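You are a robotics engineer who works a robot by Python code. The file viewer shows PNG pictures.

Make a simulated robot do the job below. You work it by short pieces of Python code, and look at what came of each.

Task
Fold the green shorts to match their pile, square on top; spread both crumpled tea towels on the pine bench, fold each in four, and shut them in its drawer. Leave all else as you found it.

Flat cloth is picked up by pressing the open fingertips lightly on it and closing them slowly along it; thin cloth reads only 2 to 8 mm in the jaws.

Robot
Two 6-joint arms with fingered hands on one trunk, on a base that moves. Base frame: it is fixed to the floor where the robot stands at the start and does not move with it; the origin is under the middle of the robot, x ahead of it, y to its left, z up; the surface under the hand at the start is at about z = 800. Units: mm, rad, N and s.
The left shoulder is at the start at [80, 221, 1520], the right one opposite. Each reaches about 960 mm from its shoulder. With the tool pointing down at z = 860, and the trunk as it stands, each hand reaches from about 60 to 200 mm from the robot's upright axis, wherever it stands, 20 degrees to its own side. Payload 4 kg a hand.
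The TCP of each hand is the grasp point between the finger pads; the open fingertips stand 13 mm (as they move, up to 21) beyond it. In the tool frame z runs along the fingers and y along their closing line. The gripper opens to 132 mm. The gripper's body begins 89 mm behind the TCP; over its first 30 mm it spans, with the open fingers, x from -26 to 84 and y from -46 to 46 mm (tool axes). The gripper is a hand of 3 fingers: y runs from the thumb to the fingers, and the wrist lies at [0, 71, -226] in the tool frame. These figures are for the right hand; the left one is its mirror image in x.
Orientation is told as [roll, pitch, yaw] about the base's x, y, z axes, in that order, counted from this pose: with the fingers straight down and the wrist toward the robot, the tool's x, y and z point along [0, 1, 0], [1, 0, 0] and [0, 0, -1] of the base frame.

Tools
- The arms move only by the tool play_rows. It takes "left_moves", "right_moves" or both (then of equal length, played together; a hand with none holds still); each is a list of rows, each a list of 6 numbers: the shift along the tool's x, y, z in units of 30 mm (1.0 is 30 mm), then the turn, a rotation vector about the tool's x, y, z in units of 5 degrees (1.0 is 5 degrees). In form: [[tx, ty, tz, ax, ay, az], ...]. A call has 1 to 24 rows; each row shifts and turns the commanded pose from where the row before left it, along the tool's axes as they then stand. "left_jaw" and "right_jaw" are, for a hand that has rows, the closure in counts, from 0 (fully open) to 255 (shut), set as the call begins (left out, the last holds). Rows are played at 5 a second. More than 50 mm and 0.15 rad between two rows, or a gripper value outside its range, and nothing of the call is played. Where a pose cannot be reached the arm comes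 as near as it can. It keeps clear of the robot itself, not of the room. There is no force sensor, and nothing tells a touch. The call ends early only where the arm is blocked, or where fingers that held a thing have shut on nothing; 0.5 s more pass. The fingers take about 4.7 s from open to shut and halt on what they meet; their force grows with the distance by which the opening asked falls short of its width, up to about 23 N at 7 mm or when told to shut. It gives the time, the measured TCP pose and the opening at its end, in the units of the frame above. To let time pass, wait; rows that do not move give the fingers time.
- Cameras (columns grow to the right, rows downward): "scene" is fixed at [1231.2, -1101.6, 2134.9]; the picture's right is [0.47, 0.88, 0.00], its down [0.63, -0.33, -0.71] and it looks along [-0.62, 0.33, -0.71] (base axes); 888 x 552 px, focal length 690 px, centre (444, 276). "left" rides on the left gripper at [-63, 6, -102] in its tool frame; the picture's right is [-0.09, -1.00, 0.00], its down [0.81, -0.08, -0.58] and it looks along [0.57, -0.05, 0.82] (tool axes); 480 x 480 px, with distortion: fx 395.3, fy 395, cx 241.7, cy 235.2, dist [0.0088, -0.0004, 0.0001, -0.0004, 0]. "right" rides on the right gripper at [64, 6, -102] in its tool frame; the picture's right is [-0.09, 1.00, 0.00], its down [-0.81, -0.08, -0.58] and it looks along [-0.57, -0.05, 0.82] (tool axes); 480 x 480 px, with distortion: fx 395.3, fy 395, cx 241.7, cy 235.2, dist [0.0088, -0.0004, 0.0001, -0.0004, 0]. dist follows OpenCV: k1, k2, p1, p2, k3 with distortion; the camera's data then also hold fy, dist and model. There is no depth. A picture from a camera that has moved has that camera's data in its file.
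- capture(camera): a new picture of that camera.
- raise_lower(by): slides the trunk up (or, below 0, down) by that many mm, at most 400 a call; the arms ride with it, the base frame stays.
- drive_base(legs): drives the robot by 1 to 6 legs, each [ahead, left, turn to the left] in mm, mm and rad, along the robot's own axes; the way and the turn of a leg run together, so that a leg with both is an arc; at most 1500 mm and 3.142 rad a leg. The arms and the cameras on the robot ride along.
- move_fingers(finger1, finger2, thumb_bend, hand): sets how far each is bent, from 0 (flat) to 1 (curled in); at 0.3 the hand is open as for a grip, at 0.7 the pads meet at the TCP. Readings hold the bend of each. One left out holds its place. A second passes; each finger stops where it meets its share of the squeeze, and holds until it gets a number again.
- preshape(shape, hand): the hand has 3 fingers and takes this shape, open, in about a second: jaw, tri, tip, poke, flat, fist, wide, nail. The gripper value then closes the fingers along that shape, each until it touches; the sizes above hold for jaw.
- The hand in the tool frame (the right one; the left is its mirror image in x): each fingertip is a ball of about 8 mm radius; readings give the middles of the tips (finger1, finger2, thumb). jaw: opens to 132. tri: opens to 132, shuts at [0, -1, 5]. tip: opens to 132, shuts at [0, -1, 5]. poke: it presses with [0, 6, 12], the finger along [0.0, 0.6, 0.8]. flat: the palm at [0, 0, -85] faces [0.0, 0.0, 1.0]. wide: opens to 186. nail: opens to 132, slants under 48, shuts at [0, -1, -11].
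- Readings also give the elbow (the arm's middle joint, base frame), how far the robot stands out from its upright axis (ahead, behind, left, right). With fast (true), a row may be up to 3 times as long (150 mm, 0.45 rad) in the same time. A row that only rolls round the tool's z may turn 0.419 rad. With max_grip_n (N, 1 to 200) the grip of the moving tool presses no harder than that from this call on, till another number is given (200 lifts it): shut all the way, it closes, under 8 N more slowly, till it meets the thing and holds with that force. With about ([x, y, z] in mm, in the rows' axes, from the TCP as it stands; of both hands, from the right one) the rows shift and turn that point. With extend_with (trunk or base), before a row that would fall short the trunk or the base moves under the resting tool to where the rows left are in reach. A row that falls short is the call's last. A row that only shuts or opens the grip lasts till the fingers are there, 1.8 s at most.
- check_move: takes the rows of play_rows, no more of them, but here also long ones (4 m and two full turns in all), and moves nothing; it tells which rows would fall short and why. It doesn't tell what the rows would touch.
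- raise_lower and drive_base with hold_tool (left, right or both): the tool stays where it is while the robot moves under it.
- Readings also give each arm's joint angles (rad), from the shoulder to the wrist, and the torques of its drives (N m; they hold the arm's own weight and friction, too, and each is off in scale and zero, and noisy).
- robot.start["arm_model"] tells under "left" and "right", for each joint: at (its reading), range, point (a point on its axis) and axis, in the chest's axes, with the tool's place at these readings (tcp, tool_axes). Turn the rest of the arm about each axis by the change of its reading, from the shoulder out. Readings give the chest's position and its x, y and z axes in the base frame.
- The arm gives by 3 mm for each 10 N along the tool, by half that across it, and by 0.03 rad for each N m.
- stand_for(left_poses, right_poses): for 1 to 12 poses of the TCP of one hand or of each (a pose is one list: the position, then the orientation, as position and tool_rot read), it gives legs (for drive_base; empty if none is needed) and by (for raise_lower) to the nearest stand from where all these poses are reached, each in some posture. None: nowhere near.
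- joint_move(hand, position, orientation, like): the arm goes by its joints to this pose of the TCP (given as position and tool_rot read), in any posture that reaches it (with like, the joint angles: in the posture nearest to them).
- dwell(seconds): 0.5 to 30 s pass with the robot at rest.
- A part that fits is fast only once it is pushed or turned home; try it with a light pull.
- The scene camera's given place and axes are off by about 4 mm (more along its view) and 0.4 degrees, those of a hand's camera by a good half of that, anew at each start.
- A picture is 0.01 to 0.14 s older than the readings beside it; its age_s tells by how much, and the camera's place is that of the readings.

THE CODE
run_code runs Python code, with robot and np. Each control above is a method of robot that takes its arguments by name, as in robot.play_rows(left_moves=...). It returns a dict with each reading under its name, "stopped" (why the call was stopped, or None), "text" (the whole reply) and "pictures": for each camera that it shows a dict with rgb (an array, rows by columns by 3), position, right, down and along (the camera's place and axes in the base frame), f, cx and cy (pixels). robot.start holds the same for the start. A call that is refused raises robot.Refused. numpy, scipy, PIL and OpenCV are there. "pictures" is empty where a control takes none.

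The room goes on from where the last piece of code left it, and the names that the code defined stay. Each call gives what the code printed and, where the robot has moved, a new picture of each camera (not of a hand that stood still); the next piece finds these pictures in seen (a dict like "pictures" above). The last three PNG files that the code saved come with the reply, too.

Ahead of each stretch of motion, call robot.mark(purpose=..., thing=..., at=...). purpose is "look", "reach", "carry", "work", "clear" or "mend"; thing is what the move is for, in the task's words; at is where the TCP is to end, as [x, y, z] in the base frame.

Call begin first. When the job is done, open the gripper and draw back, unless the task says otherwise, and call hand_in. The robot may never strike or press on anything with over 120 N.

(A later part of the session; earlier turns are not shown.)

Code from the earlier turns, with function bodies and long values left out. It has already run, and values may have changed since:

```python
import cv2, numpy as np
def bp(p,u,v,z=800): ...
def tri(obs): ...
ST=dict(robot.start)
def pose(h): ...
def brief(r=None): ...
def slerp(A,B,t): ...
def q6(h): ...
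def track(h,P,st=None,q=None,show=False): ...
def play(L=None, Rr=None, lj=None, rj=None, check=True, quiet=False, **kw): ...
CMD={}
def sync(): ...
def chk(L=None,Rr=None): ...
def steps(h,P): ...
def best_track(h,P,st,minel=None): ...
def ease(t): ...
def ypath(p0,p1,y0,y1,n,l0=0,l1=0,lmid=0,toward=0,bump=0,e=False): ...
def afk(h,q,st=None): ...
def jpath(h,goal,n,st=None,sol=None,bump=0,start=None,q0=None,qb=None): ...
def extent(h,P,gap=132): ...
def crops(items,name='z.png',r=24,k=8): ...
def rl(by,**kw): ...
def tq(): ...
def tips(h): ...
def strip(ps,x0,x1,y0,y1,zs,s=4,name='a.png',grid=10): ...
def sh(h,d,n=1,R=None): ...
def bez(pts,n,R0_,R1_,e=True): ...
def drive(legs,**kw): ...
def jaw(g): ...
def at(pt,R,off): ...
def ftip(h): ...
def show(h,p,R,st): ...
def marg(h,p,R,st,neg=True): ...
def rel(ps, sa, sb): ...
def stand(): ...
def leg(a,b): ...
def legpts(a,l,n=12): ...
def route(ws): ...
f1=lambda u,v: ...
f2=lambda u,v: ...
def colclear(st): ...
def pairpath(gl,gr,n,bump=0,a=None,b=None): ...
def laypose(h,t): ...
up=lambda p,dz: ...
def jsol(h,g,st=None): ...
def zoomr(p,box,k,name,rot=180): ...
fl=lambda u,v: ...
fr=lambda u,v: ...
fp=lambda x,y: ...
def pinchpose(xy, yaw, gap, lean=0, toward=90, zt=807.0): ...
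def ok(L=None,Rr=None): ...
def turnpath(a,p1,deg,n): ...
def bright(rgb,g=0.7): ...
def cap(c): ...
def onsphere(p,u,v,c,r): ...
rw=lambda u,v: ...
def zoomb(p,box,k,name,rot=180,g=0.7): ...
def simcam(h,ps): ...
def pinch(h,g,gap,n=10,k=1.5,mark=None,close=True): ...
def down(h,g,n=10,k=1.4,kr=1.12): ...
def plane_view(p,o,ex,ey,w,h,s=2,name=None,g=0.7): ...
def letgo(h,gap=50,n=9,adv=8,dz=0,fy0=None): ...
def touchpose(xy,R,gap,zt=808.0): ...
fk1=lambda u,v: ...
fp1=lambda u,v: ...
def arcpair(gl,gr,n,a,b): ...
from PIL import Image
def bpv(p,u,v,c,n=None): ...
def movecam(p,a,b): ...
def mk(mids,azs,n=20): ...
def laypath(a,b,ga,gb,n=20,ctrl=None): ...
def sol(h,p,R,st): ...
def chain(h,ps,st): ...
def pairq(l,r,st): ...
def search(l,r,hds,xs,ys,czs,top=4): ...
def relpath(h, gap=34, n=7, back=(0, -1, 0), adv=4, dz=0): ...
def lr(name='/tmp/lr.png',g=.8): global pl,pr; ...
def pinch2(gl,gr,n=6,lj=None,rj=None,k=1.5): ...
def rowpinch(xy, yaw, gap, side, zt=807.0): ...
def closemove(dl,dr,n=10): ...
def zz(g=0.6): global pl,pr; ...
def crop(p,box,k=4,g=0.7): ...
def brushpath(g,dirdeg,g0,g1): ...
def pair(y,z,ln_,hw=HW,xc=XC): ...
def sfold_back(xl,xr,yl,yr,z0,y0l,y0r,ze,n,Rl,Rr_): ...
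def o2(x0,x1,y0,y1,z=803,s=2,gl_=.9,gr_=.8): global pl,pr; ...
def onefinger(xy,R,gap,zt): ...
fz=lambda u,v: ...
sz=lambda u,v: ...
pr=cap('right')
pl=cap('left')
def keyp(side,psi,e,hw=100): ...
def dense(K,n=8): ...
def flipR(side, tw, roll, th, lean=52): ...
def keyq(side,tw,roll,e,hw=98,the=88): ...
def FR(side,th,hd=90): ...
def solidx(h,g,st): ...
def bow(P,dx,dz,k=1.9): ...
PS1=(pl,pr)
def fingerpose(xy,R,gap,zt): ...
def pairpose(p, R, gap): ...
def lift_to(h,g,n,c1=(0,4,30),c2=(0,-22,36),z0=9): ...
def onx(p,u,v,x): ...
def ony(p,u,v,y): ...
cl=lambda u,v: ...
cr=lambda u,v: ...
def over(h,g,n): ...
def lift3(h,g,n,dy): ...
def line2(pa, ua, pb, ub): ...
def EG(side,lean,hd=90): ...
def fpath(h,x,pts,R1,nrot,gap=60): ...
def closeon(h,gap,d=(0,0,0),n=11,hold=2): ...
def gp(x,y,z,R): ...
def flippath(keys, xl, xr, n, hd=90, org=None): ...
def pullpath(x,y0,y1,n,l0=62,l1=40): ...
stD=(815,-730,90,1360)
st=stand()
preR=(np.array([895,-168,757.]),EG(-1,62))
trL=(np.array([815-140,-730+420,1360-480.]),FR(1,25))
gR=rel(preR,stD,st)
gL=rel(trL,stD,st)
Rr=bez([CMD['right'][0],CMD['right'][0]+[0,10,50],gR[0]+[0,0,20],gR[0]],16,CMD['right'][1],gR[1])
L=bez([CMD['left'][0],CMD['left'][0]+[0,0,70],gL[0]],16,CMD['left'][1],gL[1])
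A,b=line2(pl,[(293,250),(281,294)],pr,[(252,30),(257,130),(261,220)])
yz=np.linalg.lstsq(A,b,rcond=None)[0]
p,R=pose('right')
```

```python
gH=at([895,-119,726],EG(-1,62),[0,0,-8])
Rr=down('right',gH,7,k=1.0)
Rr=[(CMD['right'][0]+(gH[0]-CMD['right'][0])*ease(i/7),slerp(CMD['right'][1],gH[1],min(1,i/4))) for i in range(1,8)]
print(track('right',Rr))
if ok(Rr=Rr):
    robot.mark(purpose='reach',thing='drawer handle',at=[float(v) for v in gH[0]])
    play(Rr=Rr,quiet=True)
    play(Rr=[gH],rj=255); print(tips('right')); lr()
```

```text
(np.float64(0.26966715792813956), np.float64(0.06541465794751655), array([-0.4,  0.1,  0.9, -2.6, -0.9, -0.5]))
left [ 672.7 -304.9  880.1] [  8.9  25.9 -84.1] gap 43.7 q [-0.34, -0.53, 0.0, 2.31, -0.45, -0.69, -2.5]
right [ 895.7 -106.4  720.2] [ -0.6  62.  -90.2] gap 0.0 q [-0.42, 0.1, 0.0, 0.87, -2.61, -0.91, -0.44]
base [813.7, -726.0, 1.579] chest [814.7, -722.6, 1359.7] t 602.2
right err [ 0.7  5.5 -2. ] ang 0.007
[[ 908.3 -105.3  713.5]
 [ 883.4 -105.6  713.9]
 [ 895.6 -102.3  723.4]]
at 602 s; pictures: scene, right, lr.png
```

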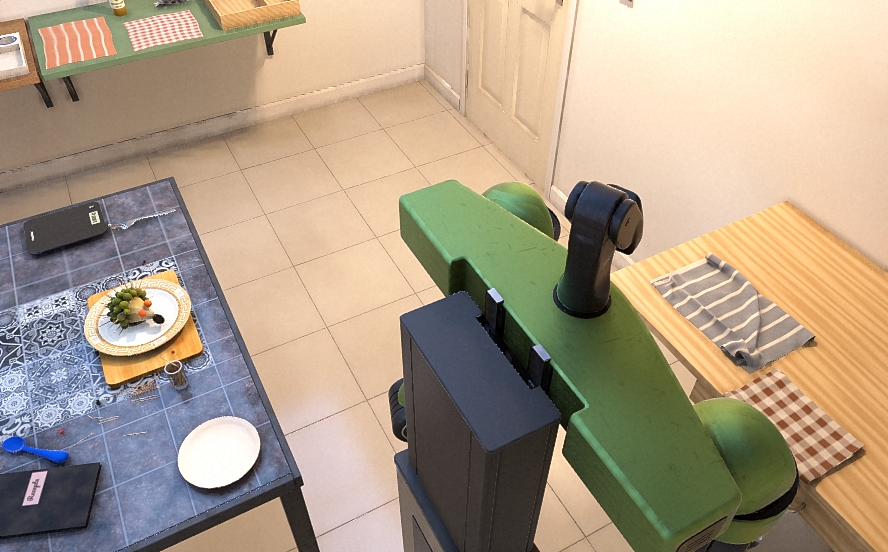

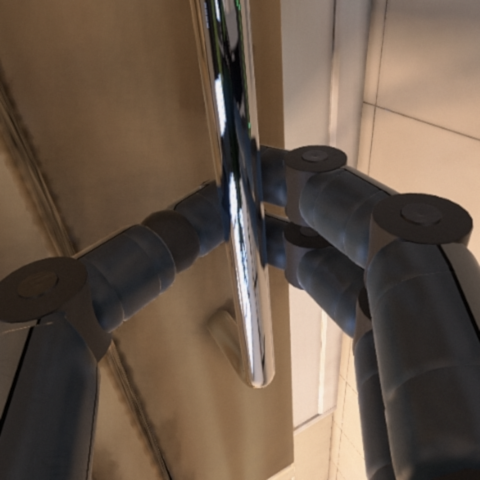

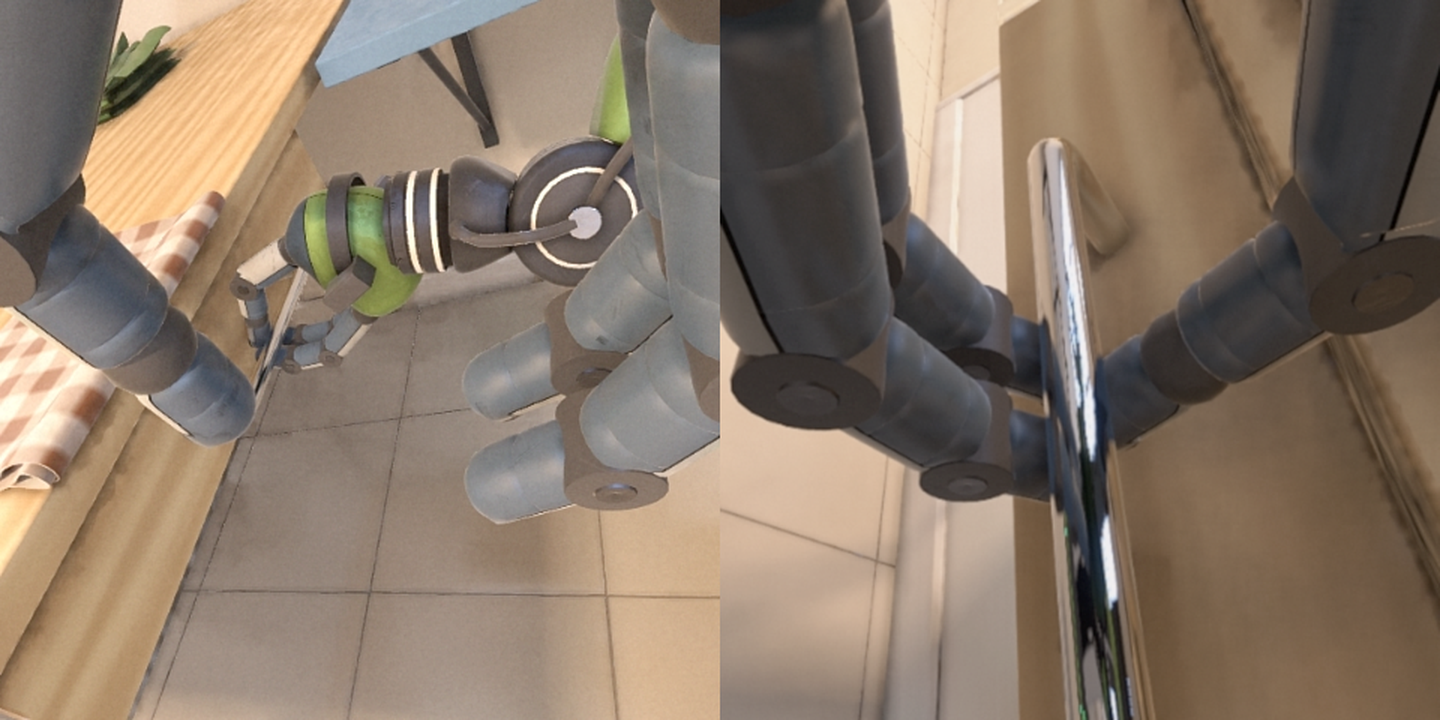

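```python
a=CMD['right']; bar0=a[0]+a[1]@np.array([0,0,-10.])
def hp(d,ln): return at(bar0+[0,-d,0],EG(-1,ln),[0,0,-10])
ds=[3,7,12,18,26,37,52,70,90,112,134,156,175,190,200]
Rr=[hp(d,62-12*np.clip((d-60)/140,0,1)) for d in ds]
print(track('right',Rr), min(pairq(CMD['left'],b,stand())[2] for b in Rr))
if ok(Rr=Rr):
    robot.mark(purpose='work',thing='drawer',at=[float(v) for v in Rr[-1][0]])
    r=play(Rr=Rr); lr()
```

```text
(np.float64(0.27985018245799465), np.float64(0.09221683934246494), array([-0.9, -0.4,  1.5, -1.9, -1. , -1. ])) 308.6488752033206
left [ 673.1 -305.2  879.9] [  8.8  25.8 -84.1] gap 43.7 q [-0.34, -0.52, 0.0, 2.31, -0.45, -0.69, -2.51]
right [ 895.9 -308.   717.3] [  0.   50.  -89.8] gap 0.0 q [-0.86, -0.38, 0.0, 1.48, -1.94, -0.96, -0.98]
base [813.7, -726.2, 1.579] chest [815.2, -723.9, 1359.7] t 605.7
right err [ 0.9  5.1 -3.2] ang 0.004
at 606 s; pictures: scene, right, lr.png
```

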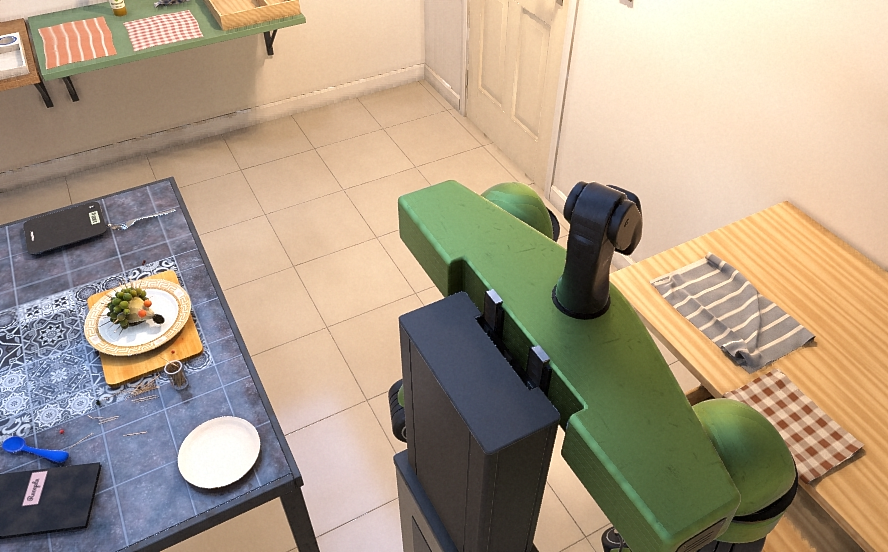

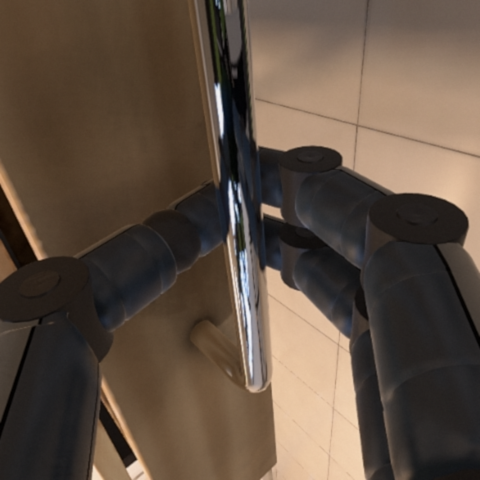

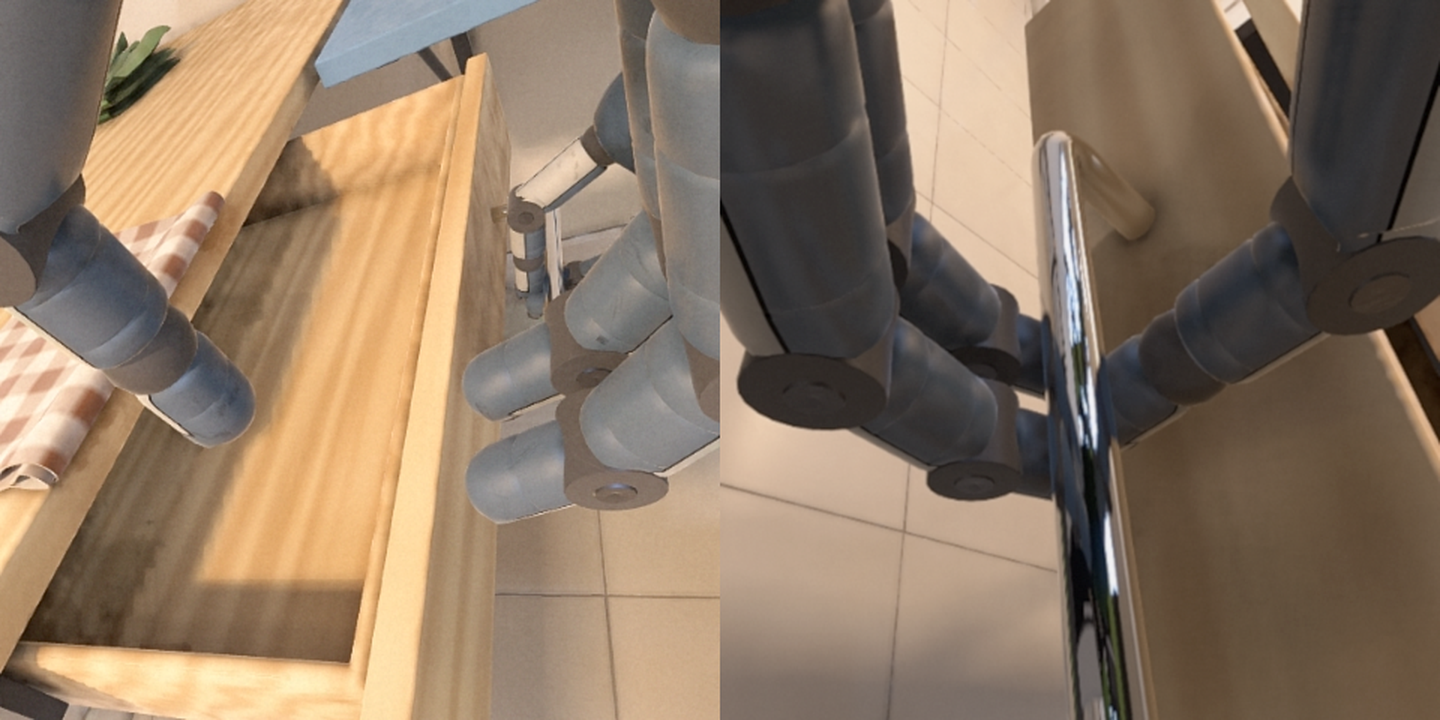

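```python
d=200
for tgt in(260,290,315,340):
    n=int(round((tgt-d)/10)); Rr=[hp(d+(tgt-d)*(i+1)/n,50-0.06*(d+(tgt-d)*(i+1)/n-200)) for i in range(n)]
    robot.mark(purpose='work',thing='drawer',at=[float(v) for v in Rr[-1][0]])
    r=play(Rr=Rr,quiet=True); d=tgt; e=pose('right')[0]-CMD['right'][0]; print(d,e,r['stopped'],ST['chest position'])
    if r['stopped'] or e[1]>8.5: break
    pl=cap('left')
    if tgt==260: Image.fromarray(bright(pl['rgb'],.8)[::-1,::-1]).resize((720,720)).save('/tmp/z.png')
    if tgt==290: break
brief(); lr()
```

```text
260 [ 1.   4.5 -3.7] None [815.1, -724.0, 1359.8]
290 [ 1.1  4.2 -4. ] None [815.2, -724.0, 1359.7]
left [ 673.2 -305.2  880. ] [  8.8  25.9 -84.1] gap 43.7 q [-0.34, -0.52, 0.0, 2.31, -0.45, -0.69, -2.51]
right [ 896.1 -399.5  715.8] [ -0.2  44.5 -90.1] gap 0.0 q [-1.31, -0.5, 0.0, 1.61, -1.6, -1.3, -1.12]
base [813.7, -726.2, 1.579] chest [815.2, -724.0, 1359.7] t 608.6
at 609 s; pictures: scene, right, z.png, lr.png
```

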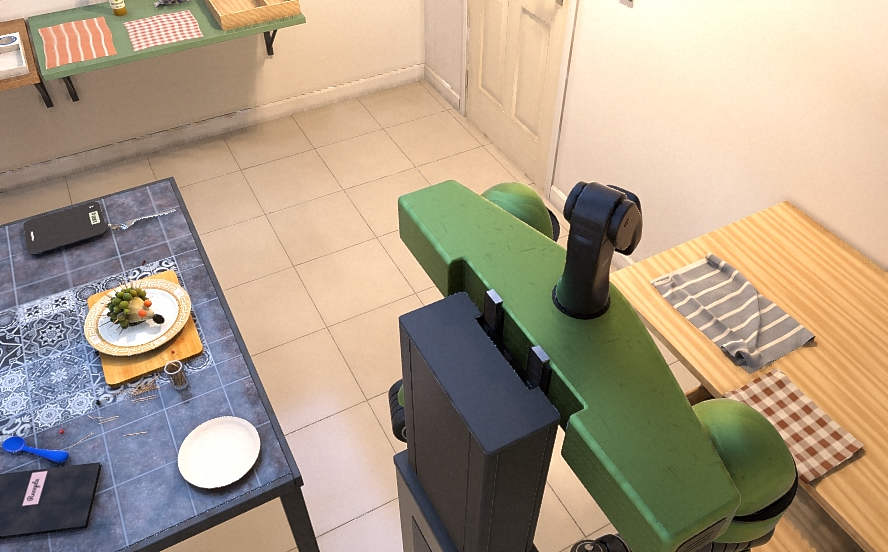

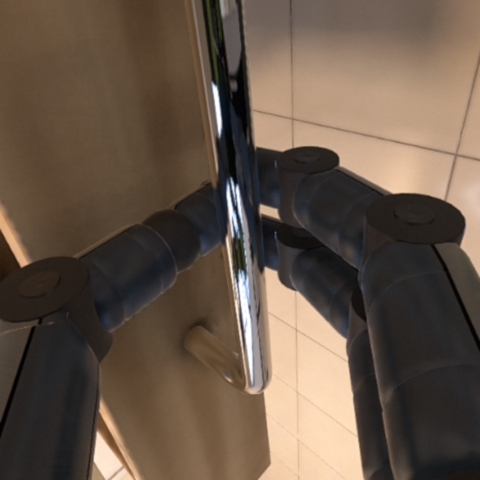

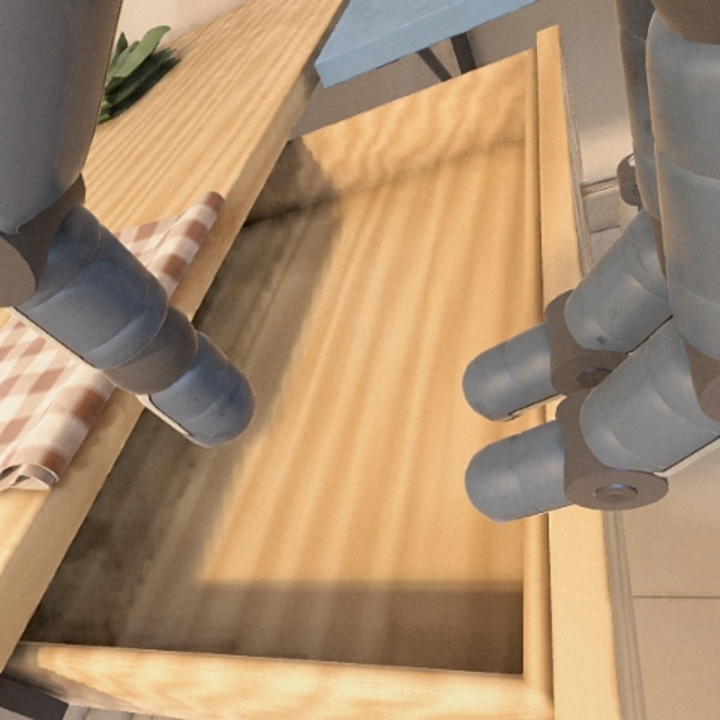

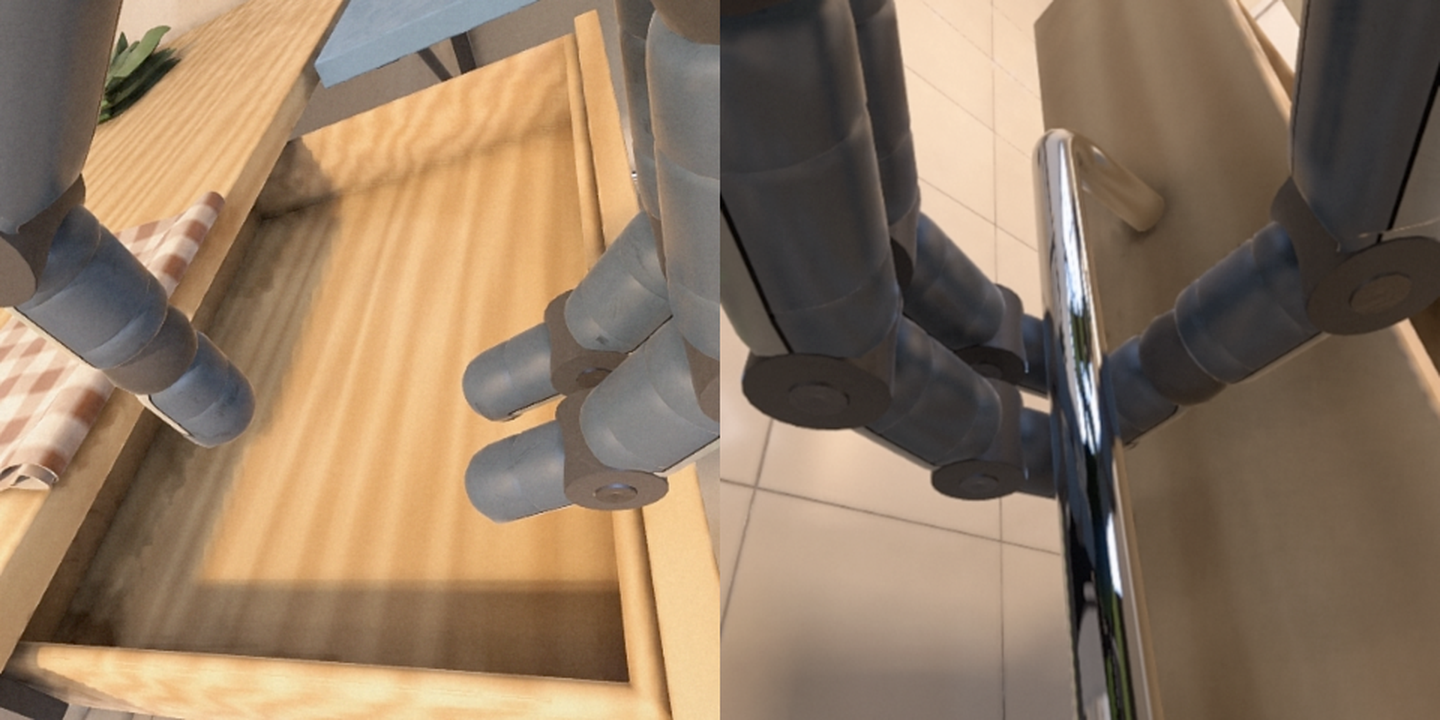

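```python
f15=lambda u,v:(479.5-u/1.5,479.5-v/1.5)
for z in(750,755,760,765):
    print(z,'FL inner top 200/290',bp(pl,*f15(351,662),z)[:2].round(),bp(pl,*f15(630,683),z)[:2].round(),'FR',bp(pl,*f15(457,80),z)[:2].round(),bp(pl,*f15(565,40),z)[:2].round())
for z in(690,697,704):
    print(z,'floor right edge',bp(pl,*f15(258,217),z)[:2].round(),bp(pl,*f15(568,126),z)[:2].round(),'back edge',bp(pl,*f15(58,622),z)[:2].round(),bp(pl,*f15(160,425),z)[:2].round())
for z in(766,772): print(z,'panel',[bp(pl,*f15(*u),z)[:2].round().tolist() for u in((573,18),(596,10),(645,520),(715,520))])
Image.fromarray(bright(pl['rgb'],.55)[::-1,::-1]).resize((1200,1200),Image.LANCZOS).save('/tmp/z.png')
```

```text
750 FL inner top 200/290 [ 662. -244.] [ 661. -339.] FR [1171. -244.] [1168. -340.]
755 FL inner top 200/290 [ 660. -246.] [ 660. -339.] FR [1158. -247.] [1155. -341.]
760 FL inner top 200/290 [ 659. -249.] [ 658. -340.] FR [1144. -250.] [1141. -341.]
765 FL inner top 200/290 [ 657. -252.] [ 657. -340.] FR [1131. -252.] [1128. -342.]
690 floor right edge [1155.   15.] [1136. -330.] back edge [692.   8.] [852.   5.]
697 floor right edge [1141.    5.] [1122. -331.] back edge [690.  -2.] [845.  -5.]
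704 floor right edge [1127.   -5.] [1108. -332.] back edge [688. -11.] [839. -14.]
766 panel [[1164.0, -350.0], [1162.0, -367.0], [706.0, -350.0], [705.0, -370.0]]
772 panel [[1147.0, -350.0], [1144.0, -367.0], [703.0, -350.0], [702.0, -369.0]]
at 609 s; pictures: z.png
```

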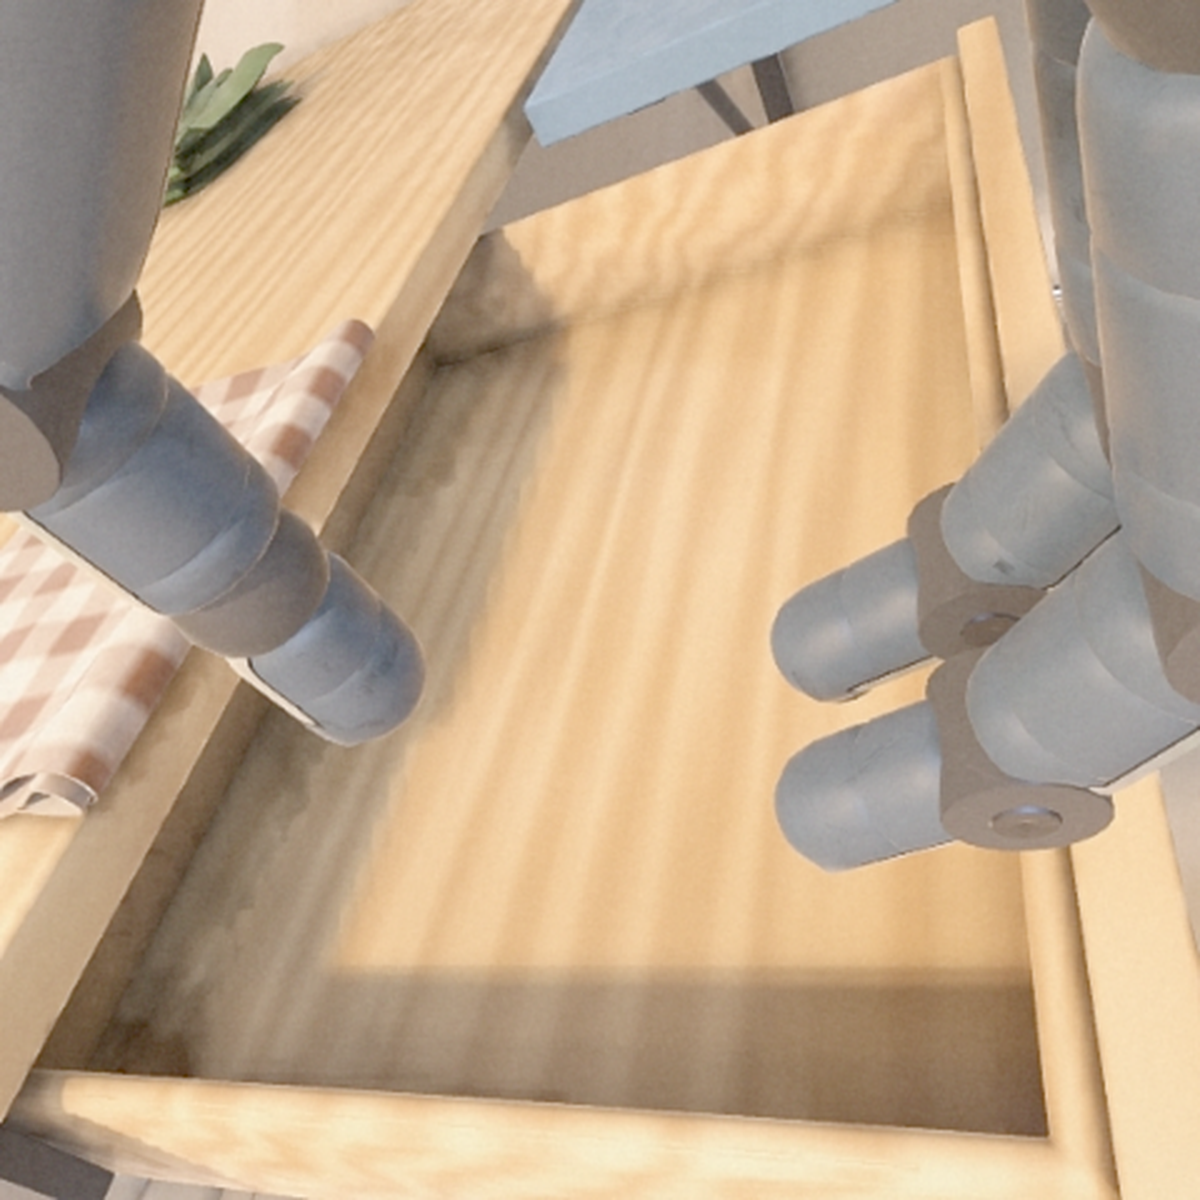

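```python
for tgt in(300,310,320):
    Rr=[hp((d+tgt)/2,44),hp(tgt,43.5)]
    robot.mark(purpose='work',thing='drawer',at=[float(v) for v in Rr[-1][0]])
    r=play(Rr=Rr,quiet=True); d=tgt; e=pose('right')[0]-CMD['right'][0]; print(d,e,r['stopped'],ST['chest position'])
    if r['stopped'] or e[1]>6.5: break
pl=cap('left'); Image.fromarray(bright(pl['rgb'],.7)[::-1,::-1]).resize((720,720),Image.LANCZOS).save('/tmp/z.png')
```

```text
300 [ 1.2  4.3 -4.1] None [815.1, -724.0, 1359.7]
310 [ 1.2  4.4 -4.1] None [815.0, -724.0, 1359.7]
320 [ 1.3  4.4 -4.1] None [814.9, -724.0, 1359.8]
at 611 s; pictures: scene, right, z.png
```

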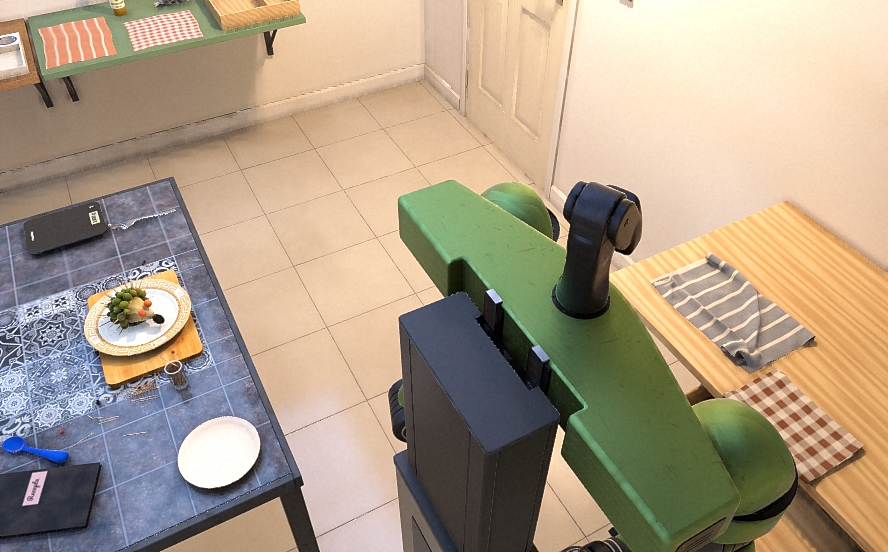

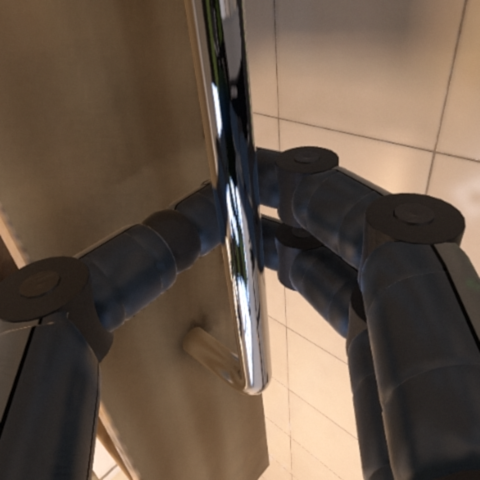

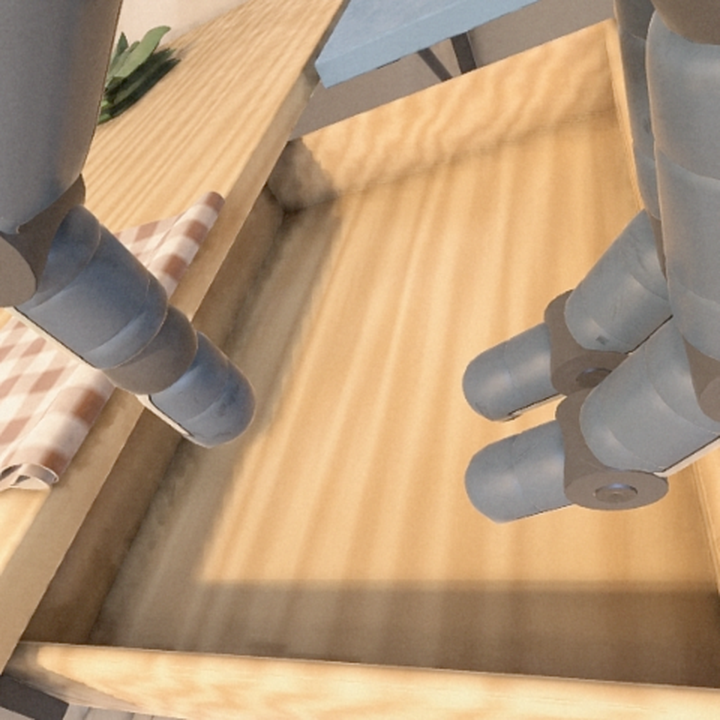

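```python
print([ (k,ST[k]) for k in ST if 'stand' in k.lower() or 'out' in k.lower()])
a=pose('right'); z=a[1][:,2]
Rr=[(a[0]-z*s,CMD['right'][1]) for s in(0,0,1,4,12,24,36,44)]
robot.mark(purpose='clear',thing='drawer handle',at=[float(v) for v in Rr[-1][0]])
play(Rr=Rr,rj=jaw(44))
pl=cap('left'); print('back wall',bp(pl,*f15(95,630),697)[:2].round())
lr()
```

```text
[('stands out', [470.0, 290.0, 340.0, 440.0]), ("left joints allow a turn about the tool's z of", [0.175, -1.745]), ("right joints allow a turn about the tool's z of", [4.538, -1.222])]
left [ 673.2 -306.2  880.5] [  8.8  25.9 -84.1] gap 43.7 q [-0.34, -0.52, 0.0, 2.31, -0.45, -0.69, -2.51]
right [ 898.3 -459.3  746.5] [ -0.2  43.3 -90.2] gap 44.0 q [-1.71, -0.56, 0.0, 1.76, -1.41, -1.66, -1.18]
base [813.7, -726.2, 1.579] chest [815.3, -726.1, 1359.8] t 613.3
right err [ 2.   0.6 -0.9] ang 0.004
back wall [686. -38.]
at 613 s; pictures: scene, right, lr.png
```

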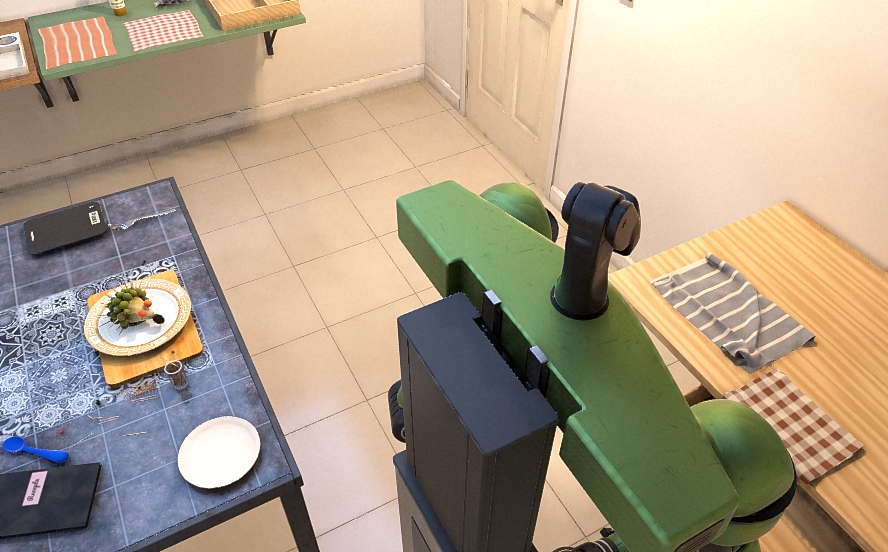

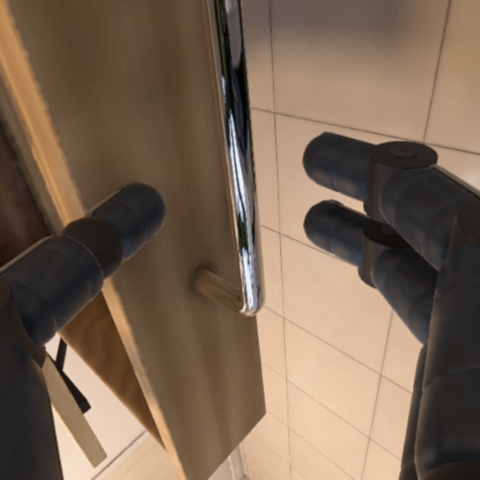

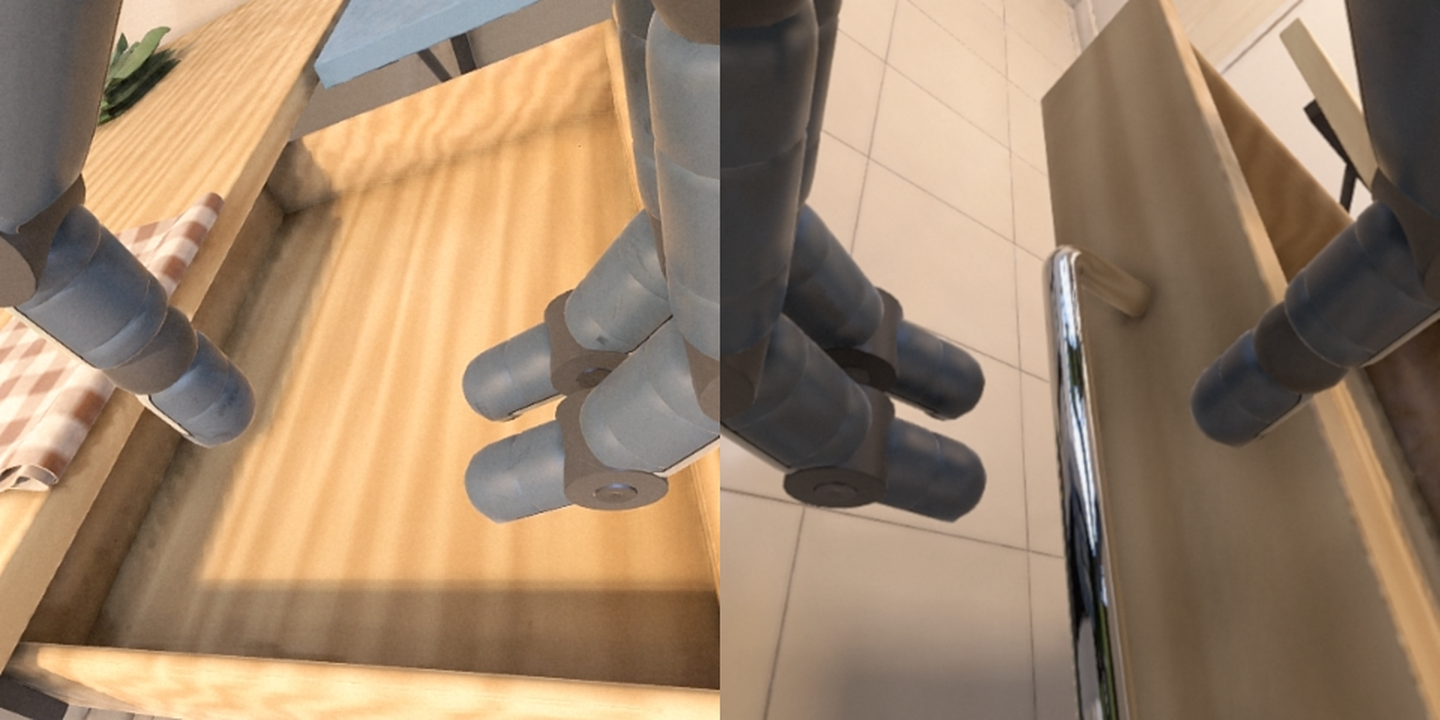

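```python
stE=(-132,122,0,1480)
hovL=(np.array([385,205,905.]),FR(1,25,0)); hovR=(np.array([385,25,905.]),FR(-1,25,0))
robot.mark(purpose='reach',thing='striped tea towel',at=[385,205,905])
rl(1480-ST['chest position'][2]); sync()
st=stand(); gL=rel(hovL,stE,st); gR=rel(hovR,stE,st)
L=down('left',gL,12); Rr=bez([CMD['right'][0],CMD['right'][0]+[0,30,45],gR[0]],12,CMD['right'][1],gR[1])
print(gL[0],gR[0],track('left',L),track('right',Rr),steps('right',Rr),min(pairq(a,b,st)[2] for a,b in zip(L,Rr)))
legs=route([(430,-560,78),(-10,-340,32),(-132,122,0)])
a=stand()[:3]
for l in legs:
    pts=legpts(a,l,6); a=pts[-1]
    print([(round(p[0]),round(p[1]),round(p[2])) for p in pts])
```

```text
[ 730.  -212.5  905.5] [ 910.  -211.7  905.5] (np.float64(0.28687634940523354), np.float64(0.06865186489177133), array([-0.4, -0.2,  1.8, -0.7, -0.6, -2.2])) (np.float64(0.26065900105430817), np.float64(0.1845467514524679), array([-0.4, -0.2,  1.8, -0.6, -0.5, -2.3])) (np.float64(27.303301408002326), np.float64(0.027090167999400894)) 206.21292623539003
[129.  401.3  -0.2] clear 165 ymin -718
[-74.1 499.9  -0.8] clear 233 ymin -556
[ 10.2 484.   -0.6] clear 433 ymin -305
[(749, -707, 88), (683, -682, 86), (618, -655, 84), (554, -625, 82), (492, -594, 80), (430, -560, 78)]
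[(347, -549, 70), (265, -527, 63), (188, -495, 55), (115, -452, 47), (49, -400, 40), (-10, -340, 32)]
[(-48, -269, 27), (-79, -195, 21), (-103, -118, 16), (-120, -39, 11), (-130, 41, 5), (-132, 122, 0)]
at 615 s; pictures: scene, right, left
```

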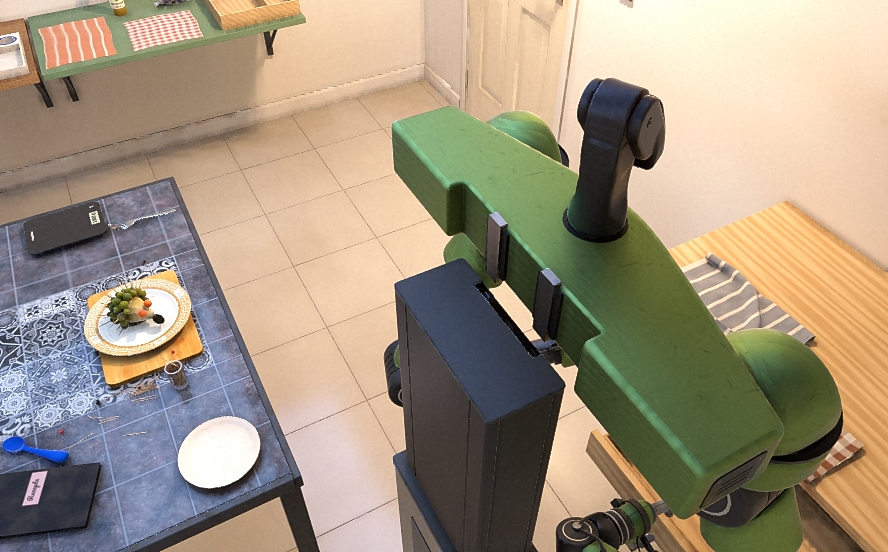

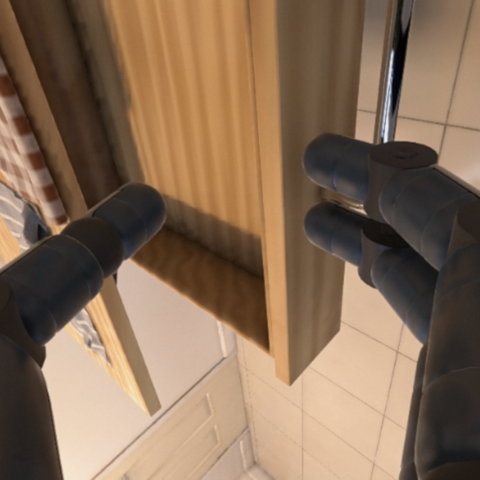

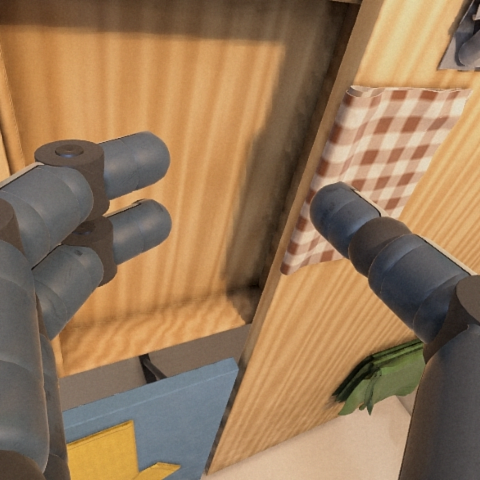

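```python
PD1=(seen['left'],seen['right'])
if ok(L,Rr):
    r=play(L,Rr,quiet=True)
    PD2=(cap('left'),cap('right'))
    if not r['stopped']:
        drive(legs)
        o2(220,740,-110,300,z=803,s=1.8); lr()
```

```text
left [379.7 212.  905.9] [   9.    25.9 -174.7] gap 43.7 q [-0.42, -0.23, 0.0, 1.82, -0.7, -0.57, -2.22]
right [378.2  32.7 907.2] [ -8.6  26.4 174.1] gap 44.0 q [-0.37, -0.24, 0.0, 1.83, -0.65, -0.54, -2.28]
base [-134.3, 129.4, -0.004] chest [-134.3, 135.6, 1480.5] t 626.0
at 626 s; pictures: scene, right, left, o.png, lr.png
```

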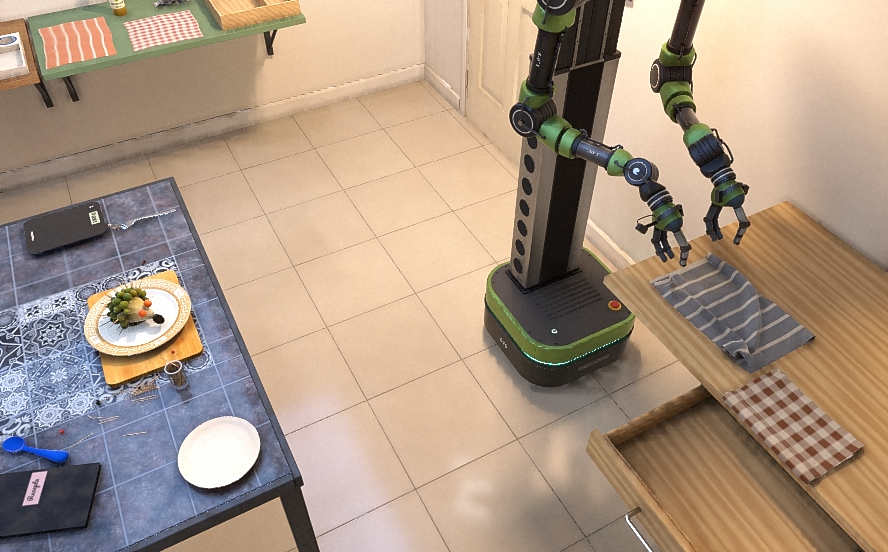

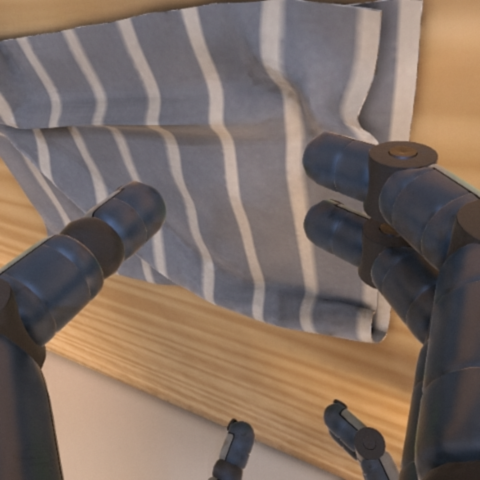

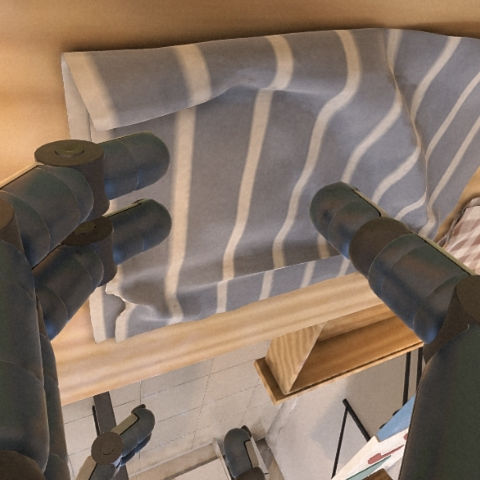

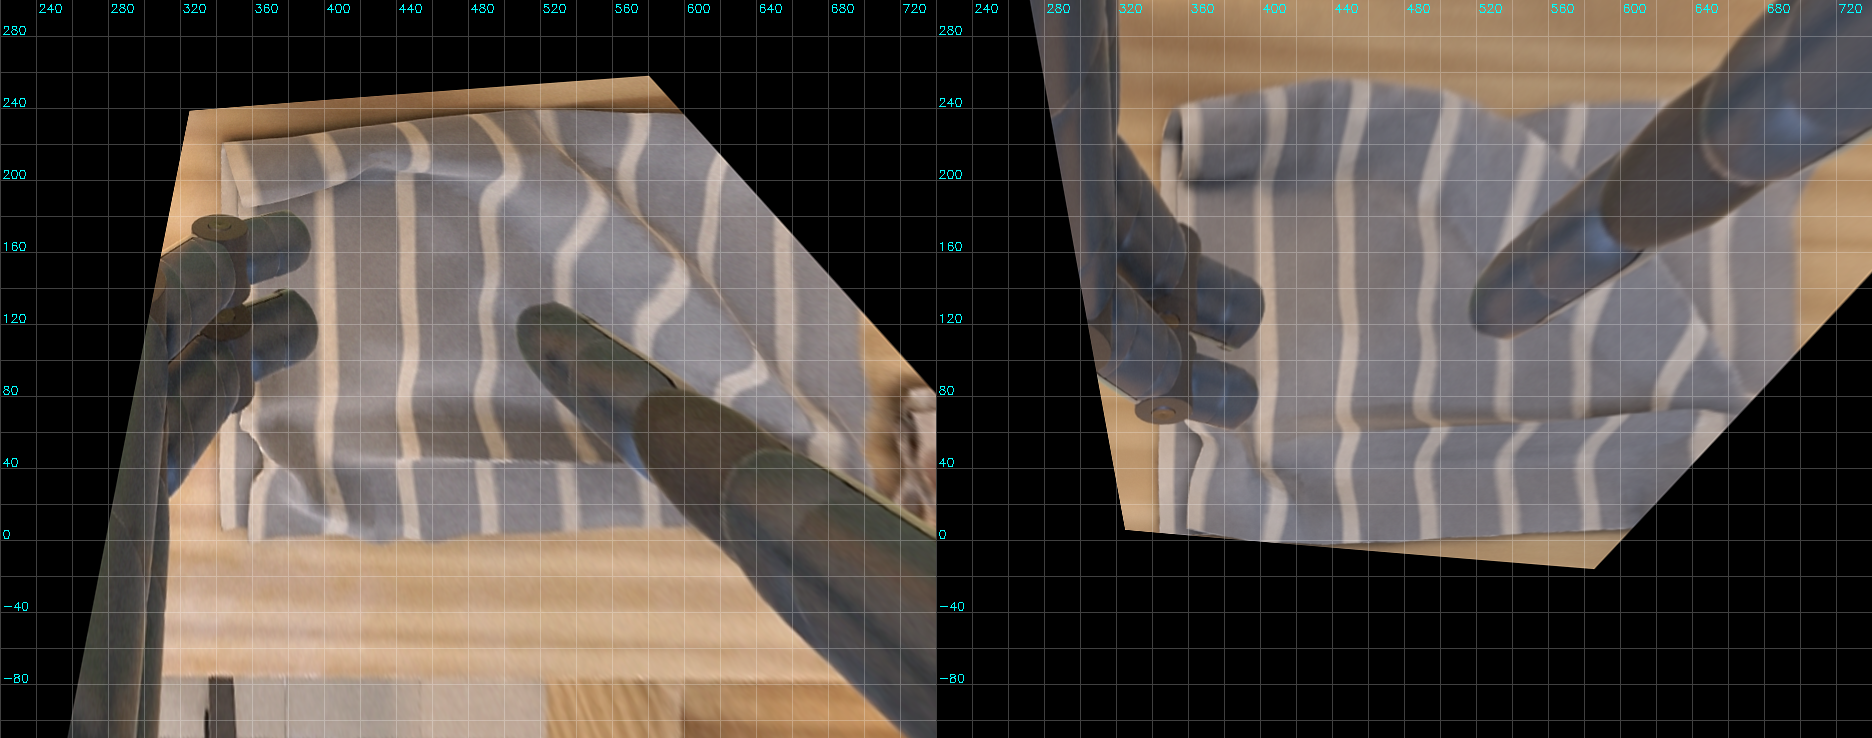

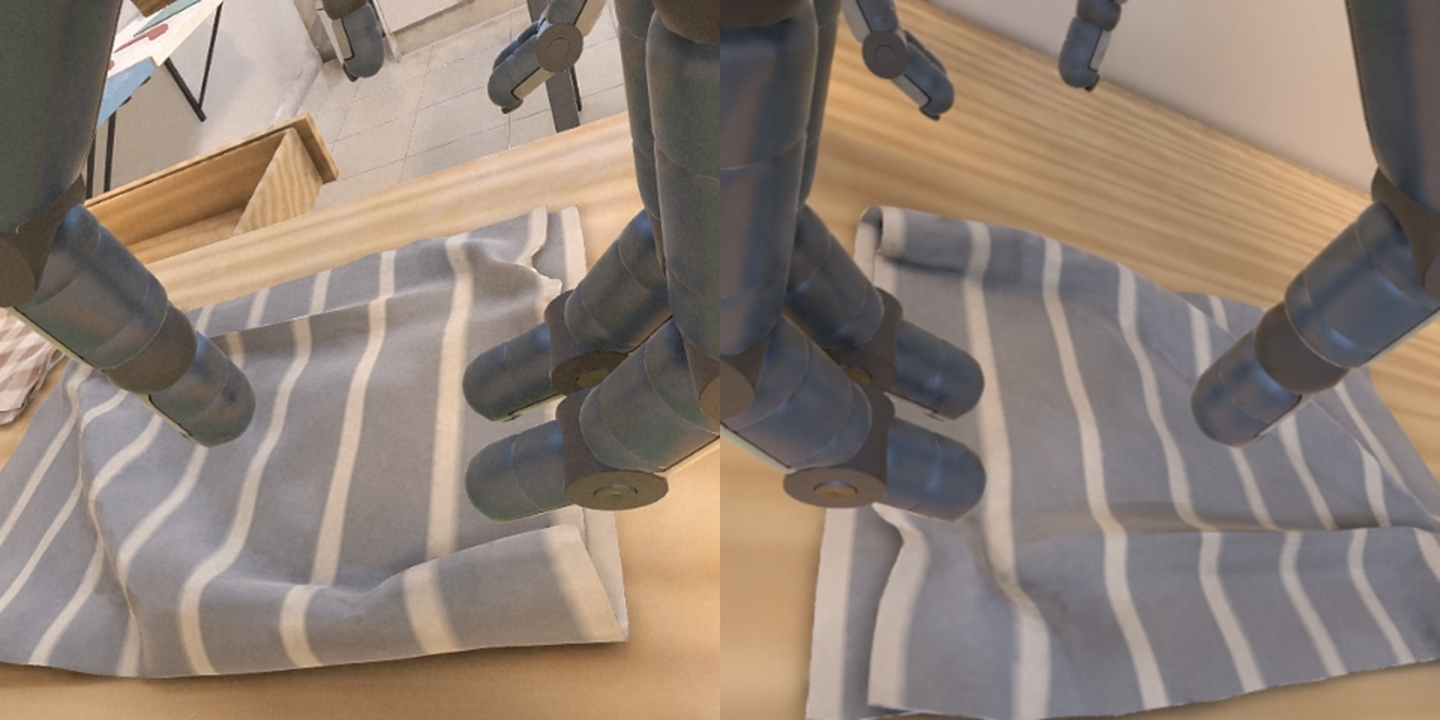

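```python
print('roll end: inner lip',tri([(pl,93,128),(pr,372,311)]))
print('roll top',onx(pr,372,341,350).round(),onx(pr,385,332,345).round(),onx(pr,388,310,343).round(),onx(pr,372,312,352).round())
print('roll outer',onx(pl,63,53,343).round(),onx(pl,93,128,352).round())
ps=cap('scene')
print('bench left edge (scene)',[ (bp(ps,*u,800)[:2]+[5,7]).round().tolist() for u in((605,279),(786,202))])
print([bp(p,*u,800)[:2].round().tolist() for p,u in((PS1[1],(262,327)),(PS1[1],(400,364)),(PS1[1],(130,292)))])
Image.fromarray(np.hstack([crop(pl,(40,20,240,160),k=4,g=0.8),crop(pr,(220,250,420,390),k=4,g=0.7)])).save('/tmp/z.png')
```

```text
roll end: inner lip (array([353.6, 190.8, 811.3]), [3.2384358225632615, 2.161222840590072])
roll top [350. 191. 835.] [345. 206. 815.] [343. 166. 827.] [352. 170. 828.]
roll outer [343. 225. 815.] [352. 192. 813.]
bench left edge (scene) [[276.0, -90.0], [268.0, 603.0]]
[[271.0, 157.0], [278.0, -12.0], [260.0, 387.0]]
at 626 s; pictures: z.png
```

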